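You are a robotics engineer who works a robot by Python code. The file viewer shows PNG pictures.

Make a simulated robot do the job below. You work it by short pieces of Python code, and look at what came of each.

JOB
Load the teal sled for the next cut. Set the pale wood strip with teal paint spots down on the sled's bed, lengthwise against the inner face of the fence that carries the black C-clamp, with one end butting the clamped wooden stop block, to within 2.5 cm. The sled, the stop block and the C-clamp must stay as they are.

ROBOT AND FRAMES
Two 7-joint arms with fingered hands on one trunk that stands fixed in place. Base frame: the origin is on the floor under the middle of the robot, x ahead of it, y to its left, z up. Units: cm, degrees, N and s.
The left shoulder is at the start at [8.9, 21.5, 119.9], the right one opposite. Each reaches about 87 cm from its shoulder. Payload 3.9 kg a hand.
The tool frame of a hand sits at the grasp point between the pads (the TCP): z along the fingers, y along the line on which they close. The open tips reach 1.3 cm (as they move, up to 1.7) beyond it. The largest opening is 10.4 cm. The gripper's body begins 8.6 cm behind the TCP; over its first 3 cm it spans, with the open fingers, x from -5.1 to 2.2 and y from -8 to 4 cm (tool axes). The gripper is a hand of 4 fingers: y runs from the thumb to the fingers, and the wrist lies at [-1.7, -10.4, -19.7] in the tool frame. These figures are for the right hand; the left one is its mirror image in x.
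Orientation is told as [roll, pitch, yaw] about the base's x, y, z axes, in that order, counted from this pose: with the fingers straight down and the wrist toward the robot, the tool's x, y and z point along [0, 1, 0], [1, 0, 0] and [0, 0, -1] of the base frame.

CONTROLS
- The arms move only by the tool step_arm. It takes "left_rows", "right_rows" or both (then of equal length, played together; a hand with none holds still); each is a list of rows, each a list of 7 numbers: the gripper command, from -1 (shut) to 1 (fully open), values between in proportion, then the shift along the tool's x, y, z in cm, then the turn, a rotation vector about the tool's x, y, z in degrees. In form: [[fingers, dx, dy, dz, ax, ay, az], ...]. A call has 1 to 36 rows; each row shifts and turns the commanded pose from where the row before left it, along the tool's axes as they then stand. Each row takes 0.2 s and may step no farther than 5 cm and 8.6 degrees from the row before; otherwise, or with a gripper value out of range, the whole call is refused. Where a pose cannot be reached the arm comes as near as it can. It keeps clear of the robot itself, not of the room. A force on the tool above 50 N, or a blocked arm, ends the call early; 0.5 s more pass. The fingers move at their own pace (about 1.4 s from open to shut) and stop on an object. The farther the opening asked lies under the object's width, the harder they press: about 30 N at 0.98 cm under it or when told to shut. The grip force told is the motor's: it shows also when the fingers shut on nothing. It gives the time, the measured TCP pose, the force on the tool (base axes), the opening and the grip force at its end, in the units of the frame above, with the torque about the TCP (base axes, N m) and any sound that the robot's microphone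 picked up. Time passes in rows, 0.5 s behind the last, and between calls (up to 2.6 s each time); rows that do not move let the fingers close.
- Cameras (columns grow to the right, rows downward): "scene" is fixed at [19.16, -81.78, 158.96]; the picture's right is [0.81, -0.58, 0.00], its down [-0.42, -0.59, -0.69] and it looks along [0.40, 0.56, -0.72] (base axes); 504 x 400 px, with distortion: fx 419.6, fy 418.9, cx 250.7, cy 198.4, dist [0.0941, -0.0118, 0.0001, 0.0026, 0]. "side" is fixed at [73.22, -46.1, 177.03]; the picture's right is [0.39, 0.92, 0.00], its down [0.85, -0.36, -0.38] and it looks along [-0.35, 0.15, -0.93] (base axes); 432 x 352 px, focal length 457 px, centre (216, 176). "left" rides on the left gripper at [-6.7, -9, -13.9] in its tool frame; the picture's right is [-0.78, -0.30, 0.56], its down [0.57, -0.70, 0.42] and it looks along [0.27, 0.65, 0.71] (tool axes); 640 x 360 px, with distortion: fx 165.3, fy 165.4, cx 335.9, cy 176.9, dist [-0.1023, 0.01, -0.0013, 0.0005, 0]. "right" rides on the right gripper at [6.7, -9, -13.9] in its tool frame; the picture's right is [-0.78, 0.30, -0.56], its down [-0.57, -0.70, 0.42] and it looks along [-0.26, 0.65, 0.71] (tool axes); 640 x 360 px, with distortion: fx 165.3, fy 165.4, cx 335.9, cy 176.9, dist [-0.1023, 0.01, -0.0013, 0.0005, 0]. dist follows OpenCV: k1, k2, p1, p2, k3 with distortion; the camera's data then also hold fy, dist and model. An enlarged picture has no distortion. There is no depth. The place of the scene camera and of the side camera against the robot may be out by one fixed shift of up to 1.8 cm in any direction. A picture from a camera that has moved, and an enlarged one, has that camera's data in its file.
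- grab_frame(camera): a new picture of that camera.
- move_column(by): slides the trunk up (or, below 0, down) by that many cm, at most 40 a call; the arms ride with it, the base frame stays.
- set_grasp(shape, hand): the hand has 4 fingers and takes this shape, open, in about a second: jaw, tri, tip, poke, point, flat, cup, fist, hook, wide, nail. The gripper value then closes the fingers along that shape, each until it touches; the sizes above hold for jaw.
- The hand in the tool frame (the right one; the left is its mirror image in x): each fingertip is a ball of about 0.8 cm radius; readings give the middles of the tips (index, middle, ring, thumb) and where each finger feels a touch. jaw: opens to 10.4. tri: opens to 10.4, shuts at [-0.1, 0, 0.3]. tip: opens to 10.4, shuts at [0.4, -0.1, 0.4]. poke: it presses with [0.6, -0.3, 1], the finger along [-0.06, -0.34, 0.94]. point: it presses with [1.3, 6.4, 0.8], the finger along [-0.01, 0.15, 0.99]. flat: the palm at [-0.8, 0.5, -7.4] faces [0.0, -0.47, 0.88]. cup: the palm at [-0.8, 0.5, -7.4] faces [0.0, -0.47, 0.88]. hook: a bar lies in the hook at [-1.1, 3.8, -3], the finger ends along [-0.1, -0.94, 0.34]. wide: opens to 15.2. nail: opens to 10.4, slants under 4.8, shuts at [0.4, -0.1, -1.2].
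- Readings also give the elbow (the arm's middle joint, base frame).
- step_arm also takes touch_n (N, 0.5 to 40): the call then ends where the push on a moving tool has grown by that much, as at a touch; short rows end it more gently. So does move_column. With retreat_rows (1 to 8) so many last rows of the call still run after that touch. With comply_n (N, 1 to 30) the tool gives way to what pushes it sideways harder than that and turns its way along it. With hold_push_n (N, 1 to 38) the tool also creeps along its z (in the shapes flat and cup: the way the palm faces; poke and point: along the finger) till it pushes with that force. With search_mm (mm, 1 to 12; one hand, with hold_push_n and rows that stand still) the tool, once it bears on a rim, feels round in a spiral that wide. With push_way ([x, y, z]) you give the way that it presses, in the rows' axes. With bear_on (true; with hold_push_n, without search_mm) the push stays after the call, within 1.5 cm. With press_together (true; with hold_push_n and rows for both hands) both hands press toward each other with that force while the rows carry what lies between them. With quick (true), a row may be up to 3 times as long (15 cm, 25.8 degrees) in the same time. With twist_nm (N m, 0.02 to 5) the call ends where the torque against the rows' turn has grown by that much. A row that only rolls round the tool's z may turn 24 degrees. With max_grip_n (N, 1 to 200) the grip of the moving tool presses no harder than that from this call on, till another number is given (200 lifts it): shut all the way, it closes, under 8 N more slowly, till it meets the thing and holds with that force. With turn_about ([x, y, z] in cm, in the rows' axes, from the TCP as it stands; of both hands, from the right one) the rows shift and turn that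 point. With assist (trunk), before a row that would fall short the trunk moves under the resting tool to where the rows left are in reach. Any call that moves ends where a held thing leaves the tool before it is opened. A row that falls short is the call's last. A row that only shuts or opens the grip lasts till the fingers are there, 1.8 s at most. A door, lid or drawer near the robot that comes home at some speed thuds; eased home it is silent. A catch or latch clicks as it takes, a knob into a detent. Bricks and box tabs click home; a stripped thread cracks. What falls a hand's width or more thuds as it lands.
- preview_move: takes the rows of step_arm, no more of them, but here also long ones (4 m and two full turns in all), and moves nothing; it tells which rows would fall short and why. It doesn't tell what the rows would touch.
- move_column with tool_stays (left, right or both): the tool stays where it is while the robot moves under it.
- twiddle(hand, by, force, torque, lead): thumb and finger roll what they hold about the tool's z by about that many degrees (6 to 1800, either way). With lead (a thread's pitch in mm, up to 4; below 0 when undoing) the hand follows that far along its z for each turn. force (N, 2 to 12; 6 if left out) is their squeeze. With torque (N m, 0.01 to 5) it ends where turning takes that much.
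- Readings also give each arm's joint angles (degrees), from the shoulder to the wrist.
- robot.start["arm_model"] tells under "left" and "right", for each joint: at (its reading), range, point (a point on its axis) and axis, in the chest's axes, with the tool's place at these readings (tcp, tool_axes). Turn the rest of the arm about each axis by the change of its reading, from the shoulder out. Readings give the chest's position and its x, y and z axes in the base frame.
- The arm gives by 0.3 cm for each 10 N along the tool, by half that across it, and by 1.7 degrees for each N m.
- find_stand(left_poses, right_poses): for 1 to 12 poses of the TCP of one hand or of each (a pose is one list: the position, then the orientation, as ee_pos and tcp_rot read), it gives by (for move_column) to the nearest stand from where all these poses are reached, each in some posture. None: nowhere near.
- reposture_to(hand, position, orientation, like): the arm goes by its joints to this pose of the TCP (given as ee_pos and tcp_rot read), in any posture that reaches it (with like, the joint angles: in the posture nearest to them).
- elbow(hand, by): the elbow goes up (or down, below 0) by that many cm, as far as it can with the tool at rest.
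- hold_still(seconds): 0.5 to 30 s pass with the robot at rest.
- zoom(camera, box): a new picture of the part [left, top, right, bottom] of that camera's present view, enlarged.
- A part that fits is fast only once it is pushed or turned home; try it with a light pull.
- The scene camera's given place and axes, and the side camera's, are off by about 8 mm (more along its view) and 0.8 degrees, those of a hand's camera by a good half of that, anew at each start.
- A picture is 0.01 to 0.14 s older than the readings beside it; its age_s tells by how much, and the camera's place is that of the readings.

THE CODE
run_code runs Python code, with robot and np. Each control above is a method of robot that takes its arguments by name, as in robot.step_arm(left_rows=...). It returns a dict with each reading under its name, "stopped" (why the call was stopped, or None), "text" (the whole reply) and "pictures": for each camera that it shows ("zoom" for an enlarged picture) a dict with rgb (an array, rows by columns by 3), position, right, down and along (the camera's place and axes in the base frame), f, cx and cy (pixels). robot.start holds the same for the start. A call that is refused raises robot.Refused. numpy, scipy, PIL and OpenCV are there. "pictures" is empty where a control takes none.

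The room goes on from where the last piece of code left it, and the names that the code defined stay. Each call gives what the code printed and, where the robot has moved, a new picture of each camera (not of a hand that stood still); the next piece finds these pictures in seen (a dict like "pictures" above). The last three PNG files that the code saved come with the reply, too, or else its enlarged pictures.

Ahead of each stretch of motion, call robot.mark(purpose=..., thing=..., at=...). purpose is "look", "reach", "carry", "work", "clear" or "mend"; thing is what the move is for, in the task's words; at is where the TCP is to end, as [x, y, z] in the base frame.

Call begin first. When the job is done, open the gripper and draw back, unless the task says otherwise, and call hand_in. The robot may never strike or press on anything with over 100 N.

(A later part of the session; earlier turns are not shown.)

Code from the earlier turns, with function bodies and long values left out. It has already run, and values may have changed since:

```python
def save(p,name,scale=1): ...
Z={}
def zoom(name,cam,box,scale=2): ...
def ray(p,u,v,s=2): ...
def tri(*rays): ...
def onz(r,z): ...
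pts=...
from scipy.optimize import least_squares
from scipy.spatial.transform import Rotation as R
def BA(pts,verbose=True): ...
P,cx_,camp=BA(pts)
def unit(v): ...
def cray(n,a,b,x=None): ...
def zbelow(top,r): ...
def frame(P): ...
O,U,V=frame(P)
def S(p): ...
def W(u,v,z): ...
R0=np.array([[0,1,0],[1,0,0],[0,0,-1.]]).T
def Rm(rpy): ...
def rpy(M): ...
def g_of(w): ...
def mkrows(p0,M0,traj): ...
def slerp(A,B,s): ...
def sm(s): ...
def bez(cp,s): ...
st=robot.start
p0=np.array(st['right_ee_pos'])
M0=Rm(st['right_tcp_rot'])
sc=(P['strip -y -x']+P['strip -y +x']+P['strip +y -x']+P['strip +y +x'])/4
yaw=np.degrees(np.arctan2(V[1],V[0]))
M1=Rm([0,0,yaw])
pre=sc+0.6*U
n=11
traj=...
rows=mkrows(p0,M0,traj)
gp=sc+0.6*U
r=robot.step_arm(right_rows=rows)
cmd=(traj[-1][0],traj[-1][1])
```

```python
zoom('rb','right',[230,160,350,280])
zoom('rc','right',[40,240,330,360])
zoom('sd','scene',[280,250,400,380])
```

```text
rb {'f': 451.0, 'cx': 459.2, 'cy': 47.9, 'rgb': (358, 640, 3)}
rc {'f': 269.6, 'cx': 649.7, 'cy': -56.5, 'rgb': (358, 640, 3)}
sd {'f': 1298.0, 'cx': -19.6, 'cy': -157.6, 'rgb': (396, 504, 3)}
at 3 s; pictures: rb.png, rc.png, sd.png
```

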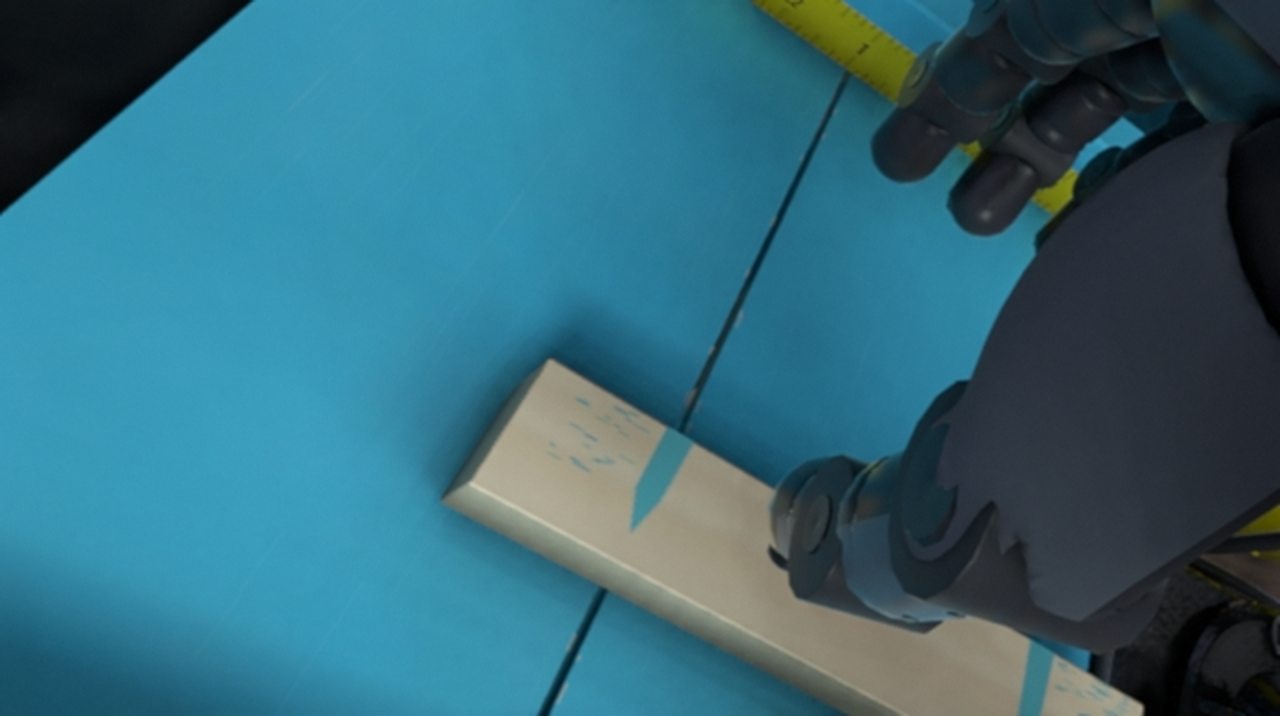

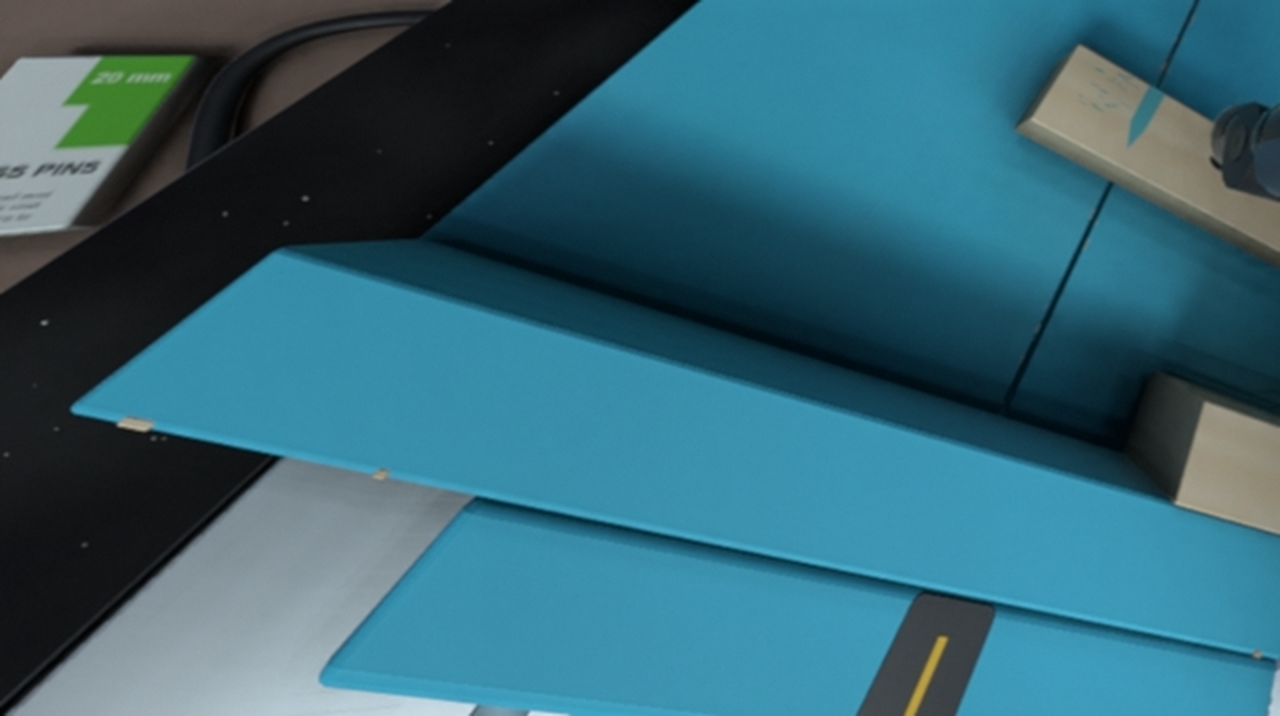

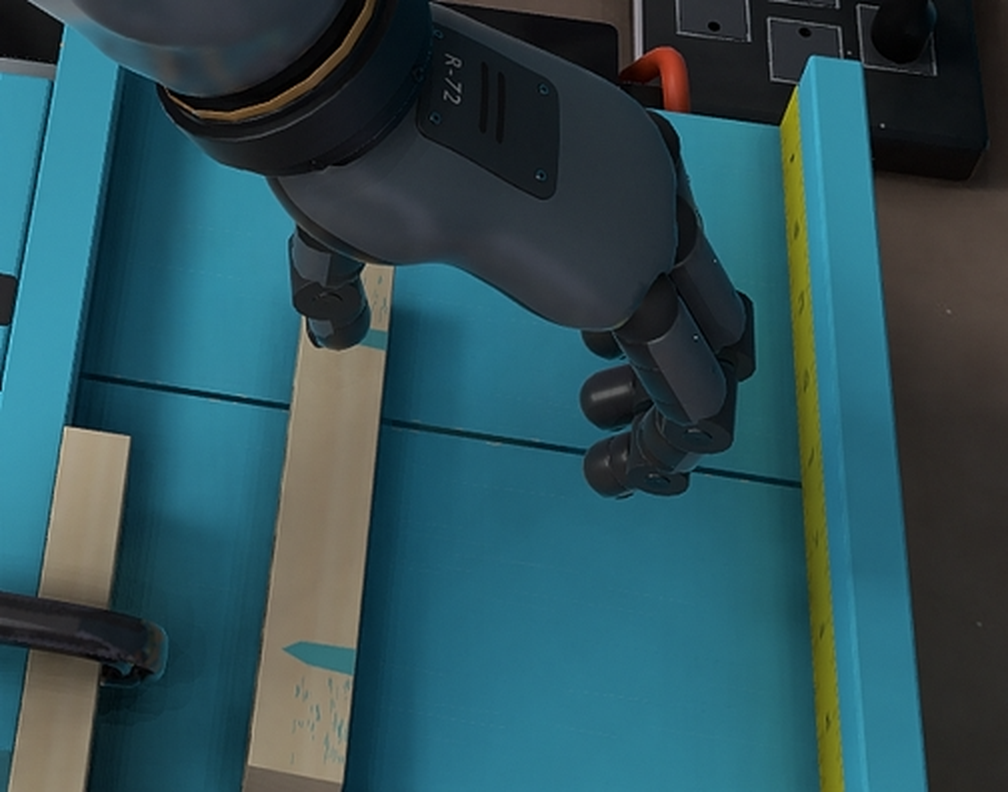

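```python
pts['strip +y +x'].append(('rb',551,358))
pts['strip +y -x'].append(('rb',468,482))
pts['stripbot +y -x'].append(('rb',443,499))
pts['spot +y'].append(('rb',632,532))
pts['strip -y +x'].append(('rb',1143,706))
pts['fence +y -x'].append(('rc',70,411))
pts['fence +y +x'].append(('rc',278,249))
pts['stop -x'].append(('rc',1175,502))
pts['stop +x'].append(('rc',1204,402))
pts['stopbot +x']=[('rc',1159,373),('db',707,567)]
pts['fencebot']=[('rc',424,238),('dc',697,562)]
P,cx_,camp=BA(pts)
O,U,V=frame(P)
print('yaw',np.degrees(np.arctan2(V[1],V[0])))
for k in P: print(k,S(P[k]).round(2))
def proj(n,X,x=None):
    x=cx_ if x is None else x
    p=Z[n];pos,M=camp(x,n);q=M.T@(np.array(X)-pos)
    return np.array([(p['f']*q[0]/q[2]+p['cx']+.5)*2-.5,(p['f']*q[1]/q[2]+p['cy']+.5)*2-.5]),q[2]
def tipsW(r): return [np.array(r['right_ee_pos'])+Rm(r['right_tcp_rot'])@np.array(t) for t in r['right_fingertips']]
for t in tipsW(r): print(S(t).round(2),proj('sd',t),proj('rb',t))
```

```text
cost 9295.268794236927 [ 3.74  1.79  0.17  3.77 -7.87 12.94  2.56 -1.79  1.93  5.66 -1.42  3.32
 -0.73 -1.49  1.97 -3.55  2.58  4.76 -0.67  2.22 -4.69  8.51 -0.77  3.09
  6.27 -0.39 -4.76]
strip -y -x [ 41.98 -60.2   93.81] [0.09 0.1  0.26]
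strip -y +x [ 42.87 -62.    94.12] [0.08 0.1  0.26]
strip +y -x [ 52.47 -50.21  92.22] [0.11 0.11 0.26]
strip +y +x [ 54.18 -52.04  92.21] [0.12 0.11 0.26]
spot -y [ 44.49 -58.56  93.54] [0.09 0.1  0.26]
spot +y [ 50.71 -52.57  92.47] [0.11 0.11 0.26]
stop -x [ 41.11 -50.58  95.98] [0.09 0.1  0.25]
stop +x [ 42.07 -51.74  95.76] [0.09 0.1  0.25]
fence +y -x [ 50.53 -38.2   96.42] [0.13 0.13 0.24]
fence +y +x [ 51.76 -39.35  96.3 ] [0.13 0.13 0.25]
fence -y -x [ 32.84 -54.44  96.65] [0.09 0.1  0.26]
screw1 [ 40.01 -43.11  92.87] [0.11 0.12 0.25]
screw2 [ 38.94 -44.    92.85] [0.1  0.12 0.25]
screw3 [ 45.76 -36.    93.23] [0.12 0.14 0.26]
tablecorner [ 44.95 -33.97  93.47] [0.13 0.14 0.26]
stripbot +y -x [ 52.22 -50.35  89.18] [0.12 0.12 0.28]
stripbot +y +x [ 54.34 -51.86  90.42] [0.13 0.12 0.29]
stop end +x [ 29.76 -61.62  97.46] [0.09 0.09 0.26]
stopbot +x [ 44.67 -50.16  99.8 ] [0.11 0.11 0.27]
fencebot [ 52.04 -39.96  95.02] [0.13 0.13 0.26]
yaw -47.47052425739616
strip -y -x [-5.86  7.68 93.81]
strip -y +x [-6.43  9.6  94.12]
strip +y -x [ 8.62  7.4  92.22]
strip +y +x [ 8.64  9.91 92.21]
spot -y [-2.9   8.17 93.54]
spot +y [ 5.73  7.96 92.47]
stop -x [ 0.    0.   95.98]
stop +x [-8.000e-02  1.500e+00  9.576e+01]
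fence +y -x [15.31 -2.75 96.42]
fence +y +x [15.44 -1.08 96.3 ]
fence -y -x [-8.71 -2.75 96.65]
screw1 [ 4.24 -6.25 92.87]
screw2 [ 2.85 -6.31 92.85]
screw3 [13.28 -7.6  93.23]
tablecorner [14.05 -9.65 93.47]
stripbot +y -x [ 8.34  7.34 89.18]
stripbot +y +x [ 8.88  9.89 90.42]
stop end +x [-15.82   0.46  97.46]
stopbot +x [ 2.9  2.1 99.8]
fencebot [15.23 -0.45 95.02]
[ 2.32 18.39 95.99] (array([856.39519527, 321.5266205 ]), np.float64(61.79216319810247)) (array([958.25707533, 163.19757016]), np.float64(24.714209498437867))
[ 0.13 18.47 96.05] (array([869.55941835, 402.57200049]), np.float64(60.18759663173256)) (array([1023.27216475,  204.97978312]), np.float64(25.059593987068943))
[-2.03 18.5  96.47] (array([880.15116031, 478.58749504]), np.float64(58.396621872574244)) (array([1093.14367433,  240.81450558]), np.float64(25.12636222485004))
[ 1.06 11.21 96.19] (array([548.94882476, 366.82535465]), np.float64(62.78755836982576)) (array([921.43905406, 409.69878582]), np.float64(19.4395775160746))
at 3 s; pictures: none, as the robot has not moved
```

```python
a=robot.grab_frame(camera='scene');print(a['text'])
b=robot.grab_frame(camera='side')
c=robot.grab_frame(camera='right')
save(a['pictures']['scene'],'f1.png',2);save(b['pictures']['side'],'f2.png',2);save(c['pictures']['right'],'f3.png',2)
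```

```text
taken
at 3 s; pictures: f1.png, f2.png, f3.png
```

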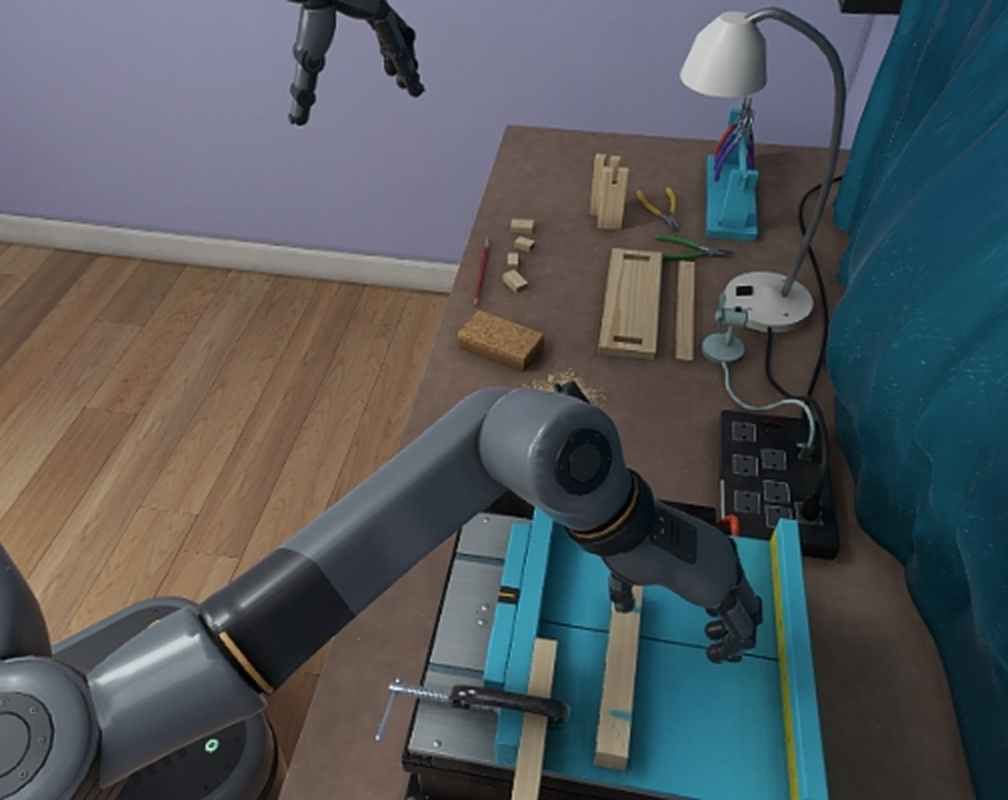

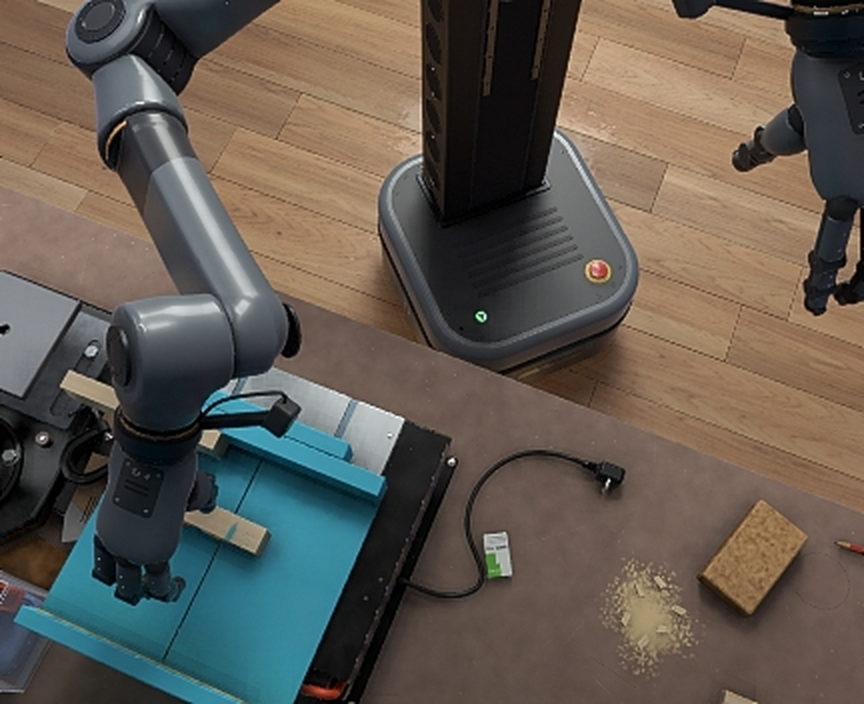

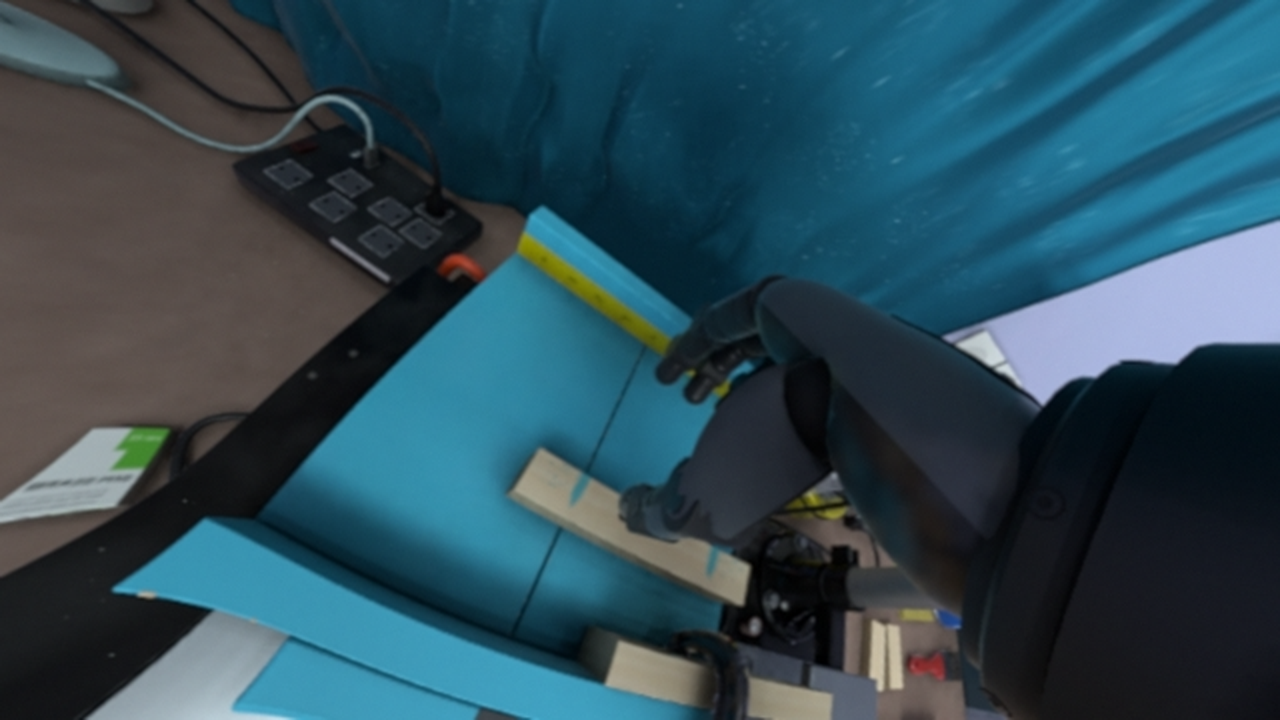

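```python
zoom('se','scene',[255,290,355,398])
zoom('dd','side',[85,215,165,290])
zoom('rd','right',[245,215,395,350])
```

```text
se {'f': 1577.8, 'cx': 50.8, 'cy': -341.3, 'rgb': (396, 504, 3)}
dd {'f': 2144.9, 'cx': 643.1, 'cy': -183.0, 'rgb': (352, 432, 3)}
rd {'f': 346.5, 'cx': 362.6, 'cy': -80.5, 'rgb': (358, 640, 3)}
at 3 s; pictures: se.png, dd.png, rd.png
```

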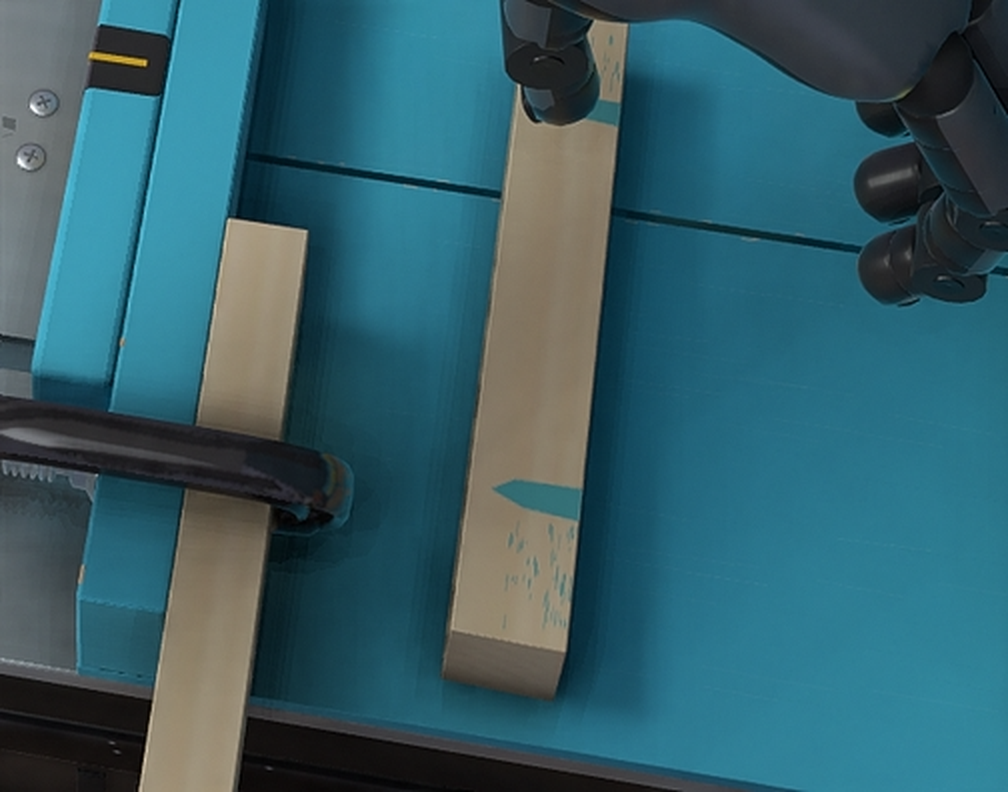

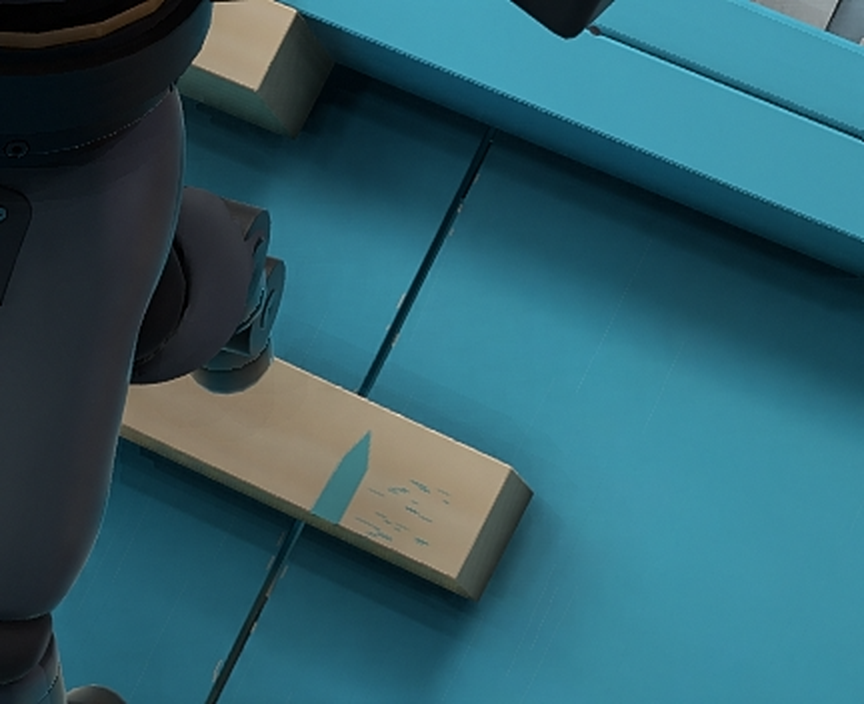

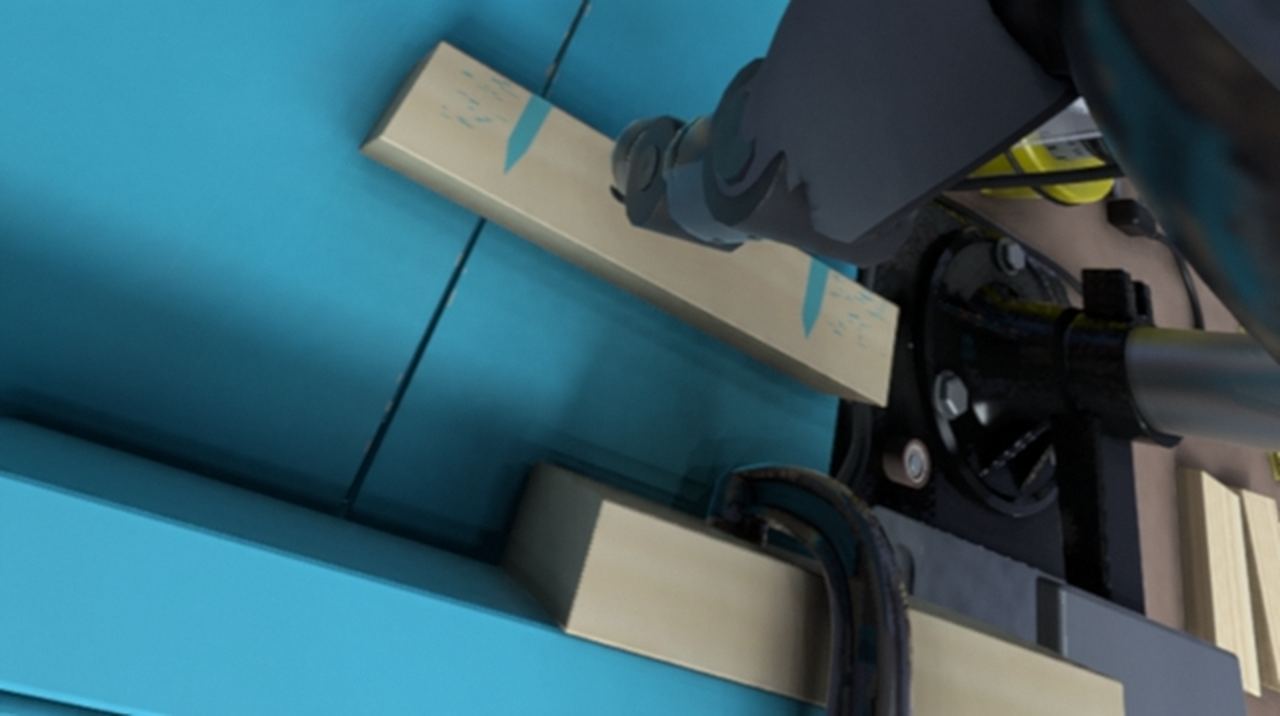

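```python
for k in pts: 
    if k.startswith('strip') or k.startswith('spot'): pts[k]=[o for o in pts[k] if o[0]!='rb']
pts['N +y +x']=[('rb',551,358),('dd',456,579)]
pts['N +y -x']=[('rb',468,482),('dd',513,467)]
pts['Nbot +y -x']=[('rb',443,499),('dd',533,492)]
pts['Nspot +y']=[('rb',632,532),('dd',370,431)]
pts['Nspot -y']=[('rd',807,338),('se',492,489)]
pts['N -y +x']=[('rd',898,307),('se',567,650)]
pts['N -y -x']=[('rd',886,406),('se',451,630)]
pts['stop -x']+=[('se',228,219),('rd',565,630),('dd',298,10)]
pts['stop +x']+=[('se',308,230),('rd',604,500),('dd',257,91)]
P,cx_,camp=BA(pts)
O,U,V=frame(P)
print('yaw',np.degrees(np.arctan2(V[1],V[0])))
for k in P: print(k,S(P[k]).round(2))
for t in tipsW(r): print(S(t).round(2),proj('sd',t),proj('rb',t))
```

```text
cost 101.21891901366494 [-0.12  0.51  0.22  1.58  0.67 -0.12  0.09 -0.04 -0.61 -0.48  0.18 -0.06
  0.12  0.04 -0.39 -0.44 -0.07 -0.02  0.06 -0.49  0.76  0.35  0.94 -0.43
 -0.84 -0.48 -0.83]
strip -y -x [ 45.26 -65.58  92.22] [0.09 0.11 0.27]
strip -y +x [ 46.96 -67.25  92.28] [0.1  0.11 0.27]
strip +y -x [ 56.38 -54.6   92.51] [0.12 0.12 0.26]
strip +y +x [ 58.05 -56.25  92.49] [0.13 0.12 0.26]
spot -y [ 47.85 -63.72  92.37] [0.1  0.11 0.27]
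spot +y [ 54.7  -57.    92.48] [0.12 0.12 0.26]
stop -x [ 42.15 -55.05  93.28] [0.1  0.1  0.25]
stop +x [ 43.45 -56.31  93.29] [0.09 0.1  0.25]
fence +y -x [ 52.23 -42.35  93.5 ] [0.13 0.13 0.25]
fence +y +x [ 53.54 -43.6   93.52] [0.13 0.13 0.25]
fence -y -x [ 34.43 -59.98  93.01] [0.09 0.1  0.27]
screw1 [ 41.84 -48.18  89.32] [0.11 0.12 0.26]
screw2 [ 40.74 -49.21  89.31] [0.1  0.12 0.26]
screw3 [ 47.52 -40.19  89.4 ] [0.13 0.14 0.27]
tablecorner [ 46.49 -38.09  89.26] [0.13 0.14 0.27]
stripbot +y -x [ 56.35 -54.63  89.77] [0.13 0.12 0.29]
stripbot +y +x [ 58.03 -56.3   89.86] [0.13 0.13 0.3 ]
stop end +x [ 32.06 -67.71  94.21] [0.09 0.1  0.29]
stopbot +x [ 43.54 -56.35  90.14] [0.15 0.13 0.41]
fencebot [ 53.51 -43.77  90.28] [0.13 0.13 0.28]
N +y +x [ 53.59 -56.08  91.01] [0.12 0.12 0.28]
N +y -x [ 51.84 -54.32  90.51] [0.11 0.12 0.3 ]
Nbot +y -x [ 51.8  -54.38  87.67] [0.12 0.12 0.33]
Nspot +y [ 49.98 -56.8   90.74] [0.11 0.12 0.3 ]
Nspot -y [ 43.06 -62.98  92.55] [0.09 0.11 0.26]
N -y +x [ 42.08 -66.51  92.56] [0.09 0.11 0.26]
N -y -x [ 40.39 -64.78  92.55] [0.09 0.11 0.26]
yaw -45.278089456026116
strip -y -x [-5.21  9.67 92.22]
strip -y +x [-5.17 12.05 92.28]
strip +y -x [10.42  9.7  92.51]
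strip +y +x [10.44 12.04 92.49]
spot -y [-2.06 10.17 92.37]
spot +y [ 7.55 10.21 92.48]
stop -x [ 0.    0.   93.28]
stop +x [3.000e-02 1.810e+00 9.329e+01]
fence +y -x [16.09 -1.94 93.5 ]
fence +y +x [16.14 -0.12 93.52]
fence -y -x [-8.96 -1.94 93.01]
screw1 [ 4.61 -5.11 89.32]
screw2 [ 3.11 -5.14 89.31]
screw3 [14.26 -6.78 89.4 ]
tablecorner [15.01 -8.99 89.26]
stripbot +y -x [10.38  9.69 89.77]
stripbot +y +x [10.4  12.07 89.86]
stop end +x [-16.08   1.89  94.21]
stopbot +x [7.000e-02 1.900e+00 9.014e+01]
fencebot [ 1.601e+01 -2.000e-02  9.028e+01]
N +y +x [ 7.4   8.78 91.01]
N +y -x [ 7.39  6.3  90.51]
Nbot +y -x [ 7.32  6.32 87.67]
Nspot +y [ 4.33  6.75 90.74]
Nspot -y [-4.94  6.28 92.55]
N -y +x [-8.12  8.09 92.56]
N -y -x [-8.1   5.67 92.55]
[ 4.02 14.55 95.99] (array([622.88512967, 326.19200348]), np.float64(70.34439792613351)) (array([904.45396213, 144.58666948]), np.float64(19.262971093367067))
[ 1.82 14.56 96.05] (array([624.75332634, 396.76652861]), np.float64(68.7510189587885)) (array([983.64327474, 199.2776781 ]), np.float64(19.83224217484954))
[-0.34 14.5  96.47] (array([626.98855147, 462.11282719]), np.float64(66.94708128168368)) (array([1067.24069268,  247.34995795]), np.float64(20.104947375696412))
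[ 3.04  7.34 96.19] (array([354.51401806, 313.86399727]), np.float64(70.30395191785557)) (array([825.78030516, 500.16128734]), np.float64(14.700659879472095))
at 3 s; pictures: none, as the robot has not moved
```

```python
for k in pts:
    print(k,[(n,(proj(n,P[k])[0]-np.array([a,b])).round(1).tolist()) for n,a,b in pts[k]])
for n in ['ra','rb','rc','rd']: print(n,Z[n]['position'],Z[n]['right'],Z[n]['along'])
print(Rm(r['right_tcp_rot'])@np.array([6.7,-9,-13.9])+r['right_ee_pos'])
```

```text
strip -y -x [('sa', [0.0, 0.0]), ('da', [0.0, -0.0])]
strip -y +x [('sa', [0.7, 0.2]), ('da', [0.5, -0.6])]
strip +y -x [('sa', [0.2, -0.7]), ('da', [-0.6, 0.3]), ('la', [0.3, 1.6])]
strip +y +x [('sa', [-0.4, 0.2]), ('da', [-0.4, -0.2]), ('la', [-0.9, -0.9])]
spot -y [('sa', [0.4, 0.1]), ('da', [0.2, -0.3])]
spot +y [('sa', [-0.1, -0.7]), ('da', [0.6, 1.5]), ('la', [1.9, 2.1])]
stop -x [('sb', [2.5, 1.7]), ('db', [2.0, 3.4]), ('rc', [0.5, 3.3]), ('se', [2.3, 0.7]), ('rd', [0.8, 3.6]), ('dd', [0.5, 3.4])]
stop +x [('sb', [2.1, 0.6]), ('db', [0.4, 1.8]), ('rc', [1.3, 2.4]), ('se', [2.2, 0.7]), ('rd', [0.1, 3.9]), ('dd', [1.4, 3.0])]
fence +y -x [('sc', [0.0, -2.3]), ('dc', [2.0, -1.3]), ('la', [0.8, 0.7]), ('ra', [0.2, -0.0]), ('rc', [0.8, 0.1])]
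fence +y +x [('sc', [-3.0, -3.0]), ('dc', [2.3, -1.9]), ('la', [-0.6, -1.7]), ('ra', [0.3, -0.6]), ('rc', [1.9, -0.2])]
fence -y -x [('sb', [0.7, 0.2]), ('db', [0.4, -0.7])]
screw1 [('sc', [0.8, -0.5]), ('dc', [0.2, 0.4]), ('la', [0.4, 0.9]), ('ra', [-0.8, 0.8])]
screw2 [('sc', [0.8, -0.5]), ('dc', [-0.2, 0.0]), ('la', [0.1, 0.1]), ('ra', [-1.6, 1.1])]
screw3 [('sc', [0.1, 1.1]), ('dc', [0.6, -0.5]), ('la', [0.1, -0.3]), ('ra', [0.9, -1.6])]
tablecorner [('sc', [0.0, 1.7]), ('dc', [2.0, -0.5]), ('la', [1.3, -1.5]), ('ra', [0.6, -1.3])]
stripbot +y -x [('da', [-1.3, -0.9]), ('la', [-1.9, -0.7])]
stripbot +y +x [('da', [-1.0, -0.8]), ('la', [-1.6, -0.6])]
stop end +x [('db', [-0.2, -0.2]), ('ra', [-0.3, -0.4])]
stopbot +x [('rc', [-0.0, -0.1]), ('db', [-0.0, -0.1])]
fencebot [('rc', [0.6, -1.4]), ('dc', [1.4, -2.7])]
N +y +x [('rb', [-1.9, -0.6]), ('dd', [-2.0, -0.4])]
N +y -x [('rb', [0.1, 0.0]), ('dd', [0.1, 0.0])]
Nbot +y -x [('rb', [-0.8, -0.1]), ('dd', [-0.9, -0.0])]
Nspot +y [('rb', [-6.2, -3.2]), ('dd', [-6.3, -3.3])]
Nspot -y [('rd', [1.1, -3.3]), ('se', [-3.2, 0.1])]
N -y +x [('rd', [0.9, -2.8]), ('se', [-2.3, 0.2])]
N -y -x [('rd', [1.2, -3.5]), ('se', [-3.3, -0.0])]
ra [ 26.29 -39.85 120.89] [ 0.2971 -0.7757  0.5568] [ 0.648  -0.2645 -0.7142]
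rb [ 50.46 -49.61 110.51] [-0.346  -0.7563  0.5553] [ 0.2595 -0.6459 -0.718 ]
rc [ 50.46 -49.61 110.51] [-0.346  -0.7563  0.5553] [ 0.2595 -0.6459 -0.718 ]
rd [ 50.46 -49.61 110.51] [-0.346  -0.7563  0.5553] [ 0.2595 -0.6459 -0.718 ]
[ 50.53493091 -49.64761273 110.37346141]
at 3 s; pictures: none, as the robot has not moved
```

```python
deg={k:pts.pop(k) for k in ['N +y +x','N +y -x','Nbot +y -x','Nspot +y','stopbot +x']}
P,cx_,camp=BA(pts)
O,U,V=frame(P)
print('yaw',np.degrees(np.arctan2(V[1],V[0])))
for k in P: print(k,S(P[k]).round(2))
ztop=np.mean([P[k][2] for k in ['strip -y -x','strip -y +x','strip +y -x','strip +y +x']])
for k in ['N +y +x','N +y -x','Nspot +y']: print(k,[S(onz(cray(*o),ztop)).round(2) for o in deg[k]])
for t in tipsW(r): print(S(t).round(2),proj('sd',t),proj('rb',t))
print(zbelow(P['N -y -x'],cray('se',443,677)),zbelow(P['N -y +x'],cray('se',555,700)))
```

```text
cost 67.13544557555561 [-0.08  0.35  0.36  1.36  0.34  0.1  -0.04  0.04 -0.54 -0.2   0.38 -0.23
  0.05  0.05 -0.26 -0.58 -0.2  -0.05  0.03 -0.53  0.83  0.42  0.79 -0.19
 -0.34 -0.67 -0.7 ]
strip -y -x [ 45.47 -65.5   92.01] [0.1  0.11 0.27]
strip -y +x [ 47.18 -67.17  92.06] [0.1  0.11 0.28]
strip +y -x [ 56.59 -54.49  92.26] [0.13 0.12 0.26]
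strip +y +x [ 58.26 -56.15  92.23] [0.13 0.13 0.27]
spot -y [ 48.06 -63.64  92.16] [0.1  0.11 0.27]
spot +y [ 54.91 -56.89  92.23] [0.12 0.12 0.26]
stop -x [ 42.32 -54.98  93.2 ] [0.1  0.11 0.25]
stop +x [ 43.62 -56.24  93.2 ] [0.1  0.11 0.25]
fence +y -x [ 52.39 -42.23  93.28] [0.13 0.14 0.25]
fence +y +x [ 53.72 -43.49  93.28] [0.13 0.13 0.26]
fence -y -x [ 34.61 -59.89  92.89] [0.1  0.1  0.27]
screw1 [ 41.98 -48.04  89.14] [0.11 0.12 0.27]
screw2 [ 40.89 -49.08  89.12] [0.11 0.12 0.27]
screw3 [ 47.66 -40.04  89.21] [0.13 0.14 0.27]
tablecorner [ 46.63 -37.93  89.09] [0.13 0.15 0.27]
stripbot +y -x [ 56.55 -54.5   89.53] [0.13 0.13 0.3 ]
stripbot +y +x [ 58.25 -56.18  89.61] [0.14 0.13 0.3 ]
stop end +x [ 32.15 -67.72  93.84] [0.09 0.1  0.29]
fencebot [ 53.69 -43.64  89.96] [0.14 0.14 0.29]
Nspot -y [ 43.21 -62.92  92.48] [0.09 0.11 0.26]
N -y +x [ 42.23 -66.44  92.48] [0.09 0.11 0.26]
N -y -x [ 40.55 -64.71  92.47] [0.09 0.11 0.26]
yaw -45.18443966915197
strip -y -x [-5.19  9.68 92.01]
strip -y +x [-5.15 12.07 92.06]
strip +y -x [10.46  9.71 92.26]
strip +y +x [10.48 12.06 92.23]
spot -y [-2.04 10.18 92.16]
spot +y [ 7.58 10.23 92.23]
stop -x [ 0.   0.  93.2]
stop +x [3.00e-02 1.81e+00 9.32e+01]
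fence +y -x [16.13 -1.95 93.28]
fence +y +x [16.18 -0.12 93.28]
fence -y -x [-8.94 -1.95 92.89]
screw1 [ 4.65 -5.16 89.14]
screw2 [ 3.14 -5.19 89.12]
screw3 [14.32 -6.83 89.21]
tablecorner [15.07 -9.06 89.09]
stripbot +y -x [10.43  9.69 89.53]
stripbot +y +x [10.45 12.08 89.61]
stop end +x [-16.2    1.87  93.84]
fencebot [ 1.605e+01 -3.000e-02  8.996e+01]
Nspot -y [-4.97  6.26 92.48]
N -y +x [-8.15  8.06 92.48]
N -y -x [-8.12  5.65 92.47]
N +y +x [array([ 7.44,  8.44, 92.14]), array([ 7.8 ,  8.89, 92.14])]
N +y -x [array([ 7.53,  6.02, 92.14]), array([ 7.86,  6.5 , 92.14])]
Nspot +y [array([ 4.54,  6.47, 92.14]), array([ 4.94,  6.93, 92.14])]
[ 3.83 14.49 95.99] (array([620.94282277, 328.37022742]), np.float64(70.15451568031128)) (array([908.34059236, 147.88116617]), np.float64(19.192752741224446))
[ 1.63 14.49 96.05] (array([622.57798128, 399.39063789]), np.float64(68.56869840310759)) (array([988.01704217, 202.40494331]), np.float64(19.75622395161225))
[-0.53 14.43 96.47] (array([624.4810757 , 465.23136331]), np.float64(66.77152362703873)) (array([1072.15353402,  250.32671045]), np.float64(20.022894270155696))
[ 2.85  7.27 96.19] (array([351.5718243 , 316.70237621]), np.float64(70.15364903601936)) (array([831.17873304, 506.26846277]), np.float64(14.62725446880863))
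(array([ 40.57691196, -64.75306002,  90.1295125 ]), [np.float64(0.0505402075116057), np.float64(0.0505402075116127)]) (array([ 42.24902135, -66.47346099,  89.98122048]), [np.float64(0.03801679591644988), np.float64(0.03801679591644656)])
at 3 s; pictures: none, as the robot has not moved
```

```python
pts.update({k:deg[k] for k in deg})
pts['Nbot -y -x']=[('se',443,677)];pts['Nbot -y +x']=[('se',555,700)]
pts['stripbot -y -x']=[('sa',341,714)];pts['stripbot -y +x']=[('sa',449,732)]
pts.pop('stop end +x',None)
known=[]  # (zoom name, px, world point)
T=tipsW(r)
known+=[('rb',(903,150),T[0]),('rb',(985,201),T[1]),('sd',(609,399),T[1]),('sd',(612,464),T[2])]
mn=['ox','oy','yaw','zb','hs','hf','hk','L','w','ws','uf','wf','uf0','su','sv','sa','nu','nv','na','sp1','sp2','spv']
m0=np.array([42.1,-55.1,-45.3,89.5,2.65,3.5,3.7,15.7,2.4,1.85,16.2,1.87,-9,2.6,11,0,-0.3,7.1,1.5,-4.7,5,-0.7])
def model(m):
    d=dict(zip(mn,m));a=np.radians(d['yaw']);Vv=np.array([np.cos(a),np.sin(a),0]);Uu=np.array([-Vv[1],Vv[0],0]);Oo=np.array([d['ox'],d['oy'],d['zb']])
    F=lambda u,v,z:Oo+u*Uu+v*Vv+np.array([0,0,z])
    Q={'stop -x':F(0,0,d['hk']),'stop +x':F(0,d['ws'],d['hk']),'stopbot +x':F(0,d['ws'],0),'fence +y -x':F(d['uf'],-d['wf'],d['hf']),'fence +y +x':F(d['uf'],0,d['hf']),'fencebot':F(d['uf'],0,0),'fence -y -x':F(d['uf0'],-d['wf'],d['hf'])}
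    for pre_,sp,(cu,cv,an) in (('strip','spot',(d['su'],d['sv'],d['sa'])),('N','Nspot',(d['nu'],d['nv'],d['na']))):
        c,s_=np.cos(np.radians(an)),np.sin(np.radians(an))
        G=lambda a,b,z:F(cu+c*a-s_*b,cv+s_*a+c*b,z)
        for ey,sy in(('+y',1),('-y',-1)):
            for ex,sx in (('+x',1),('-x',-1)):
                Q[f'{pre_} {ey} {ex}']=G(sy*d['L']/2,sx*d['w']/2,d['hs']);Q[f'{pre_}bot {ey} {ex}']=G(sy*d['L']/2,sx*d['w']/2,0)
        Q[sp+' -y']=G(d['sp1'],d['spv'],d['hs']);Q[sp+' +y']=G(d['sp2'],d['spv'],d['hs'])
    return Q
free=['screw1','screw2','screw3','tablecorner']
def fit(loose=1.5,skip=()):
    def res(x,lab=None):
        rr=[];Q=model(x[27:27+len(mn)]);Q.update(dict(zip(free,x[27+len(mn):].reshape(-1,3))))
        for k in pts:
            for n,a,b in pts[k]:
                if (k,n) in skip: continue
                e=proj(n,Q[k],x[:27])[0]-[a,b];rr+=list(e/2)
                if lab is not None: lab.append((k,n,e.round(1).tolist()))
        for n,px,X in known:
            e=proj(n,X,x[:27])[0]-px;rr+=list(e/4)
            if lab is not None: lab.append(('tip',n,e.round(1).tolist()))
        for i in range(4):
            s=(1 if i<2 else 0.55)*loose
            rr+=list(x[6*i:6*i+3]/(np.array([.4,.4,.7])*s))+list(x[6*i+3:6*i+6]/(0.5*s))
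        rr+=list(x[24:27]/0.8)
        return np.array(rr)
    s=least_squares(res,np.r_[np.zeros(27),m0,np.ravel([P[k] for k in free])],loss='soft_l1',f_scale=2)
    lab=[];res(s.x,lab)
    print(s.cost,s.x[:27].round(2));print(dict(zip(mn,s.x[27:].round(2).tolist())))
    print([l for l in lab if np.hypot(*l[2])>4])
    return s.x
X=fit()
```

```text
170.74459440712752 [ 0.24  0.46  0.21  1.19  0.2   0.59 -0.01 -0.25 -0.56 -0.48  0.34  0.26
 -0.27  0.01 -0.28 -0.22 -0.    0.09  0.23 -0.66  0.87  0.26  0.53  0.16
 -0.21 -0.57 -0.16]
{'ox': 42.29, 'oy': -55.0, 'yaw': -45.3, 'zb': 89.8, 'hs': 2.55, 'hf': 3.58, 'hk': 3.5, 'L': 15.72, 'w': 2.4, 'ws': 1.86, 'uf': 16.22, 'wf': 1.87, 'uf0': -9.04, 'su': 2.55, 'sv': 10.94, 'sa': 0.32, 'nu': -0.26, 'nv': 7.18, 'na': 1.59, 'sp1': -4.71, 'sp2': 4.94, 'spv': -0.68}
[('stop -x', 'db', [2.0, 4.8]), ('stop -x', 'rc', [-0.4, 9.2]), ('stop -x', 'rd', [-0.4, 11.1]), ('stop -x', 'dd', [0.5, 5.1]), ('stop +x', 'db', [-0.9, 4.5]), ('stop +x', 'rc', [1.9, 4.7]), ('stop +x', 'rd', [0.9, 6.8]), ('stop +x', 'dd', [-0.2, 6.2]), ('fence +y +x', 'rc', [7.5, 0.4]), ('fence -y -x', 'sb', [3.5, -2.6]), ('fence -y -x', 'db', [-7.1, 0.2]), ('fencebot', 'dc', [6.6, 1.4]), ('Nspot -y', 'rd', [-1.8, -5.1]), ('N -y +x', 'rd', [-1.4, -4.1]), ('N -y -x', 'rd', [-1.9, -6.3]), ('N +y +x', 'rb', [-0.6, -5.9]), ('N +y +x', 'dd', [-0.2, -20.5]), ('N +y -x', 'rb', [1.3, -6.4]), ('N +y -x', 'dd', [-1.0, -20.4]), ('Nbot +y -x', 'rb', [-1.4, -6.6]), ('Nbot +y -x', 'dd', [-0.5, -21.5]), ('Nspot +y', 'rb', [-1.3, -7.2]), ('Nspot +y', 'dd', [-0.6, -19.3]), ('stopbot +x', 'rc', [-3.1, 3.9]), ('tip', 'rb', [-1.3, 4.5]), ('tip', 'sd', [8.2, -2.8]), ('tip', 'sd', [7.2, -2.2])]
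at 3 s; pictures: none, as the robot has not moved
```

```python
r=robot.hold_still(seconds=0.5);print(r['text'])
zoom('sf','scene',[255,290,355,398])
zoom('de','side',[85,215,165,290])
zoom('re','right',[245,215,395,350])
```

```text
t: 3.5
left_ee_pos: [53.42, -10.62, 119.99]
left_tcp_rot: [-0.1, 0.0, 0.0]
left_wrist_force: [0.6, 0.5, 0.0]
left_mean force: [0.43, -0.03, 0.47]
left_ft_torque: [-0.01, 0.01, 0.04]
left_width: 10.38
left_finger_force: 0.0
left_shape: jaw
left_fingertips: [[-1.28, 5.86, 0.31], [1.09, 6.11, 0.47], [3.54, 6.03, -0.07], [0.0, -6.01, 0.06]]
left_joint angles: [110.4, 33.5, -64.6, 77.3, -103.9, 93.7, -113.9]
left_elbow: [35.04, 23.6, 131.99]
right_ee_pos: [51.95, -60.74, 96.48]
right_tcp_rot: [-0.1, 0.3, -45.6]
right_wrist_force: [0.4, 0.0, -0.1]
right_mean force: [-0.26, -0.3, 0.03]
right_ft_torque: [-0.02, 0.01, 0.0]
right_width: 5.54
right_finger_force: 0.0
right_shape: jaw
right_fingertips: [[1.11, 3.61, 0.44], [-1.09, 3.63, 0.38], [-3.25, 3.59, -0.03], [0.07, -3.6, 0.28]]
right_joint angles: [-1.0, 71.7, 8.2, 99.5, 44.0, -76.9, 52.7]
right_elbow: [9.81, -49.99, 108.23]
trunk travel left (down, up): [-62.5, 31.5]
chest position: [0.05, 0.12, 117.02]
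chest axes: [[1.0, 0.0, -0.0002], [0.0, 1.0, 0.0002], [0.0002, -0.0002, 1.0]]
sf {'f': 1577.8, 'cx': 50.8, 'cy': -341.3, 'rgb': (396, 504, 3)}
de {'f': 2144.9, 'cx': 643.1, 'cy': -183.0, 'rgb': (352, 432, 3)}
re {'f': 346.5, 'cx': 362.6, 'cy': -80.5, 'rgb': (358, 640, 3)}
at 3 s; pictures: scene, side, sf.png, de.png, re.png
```

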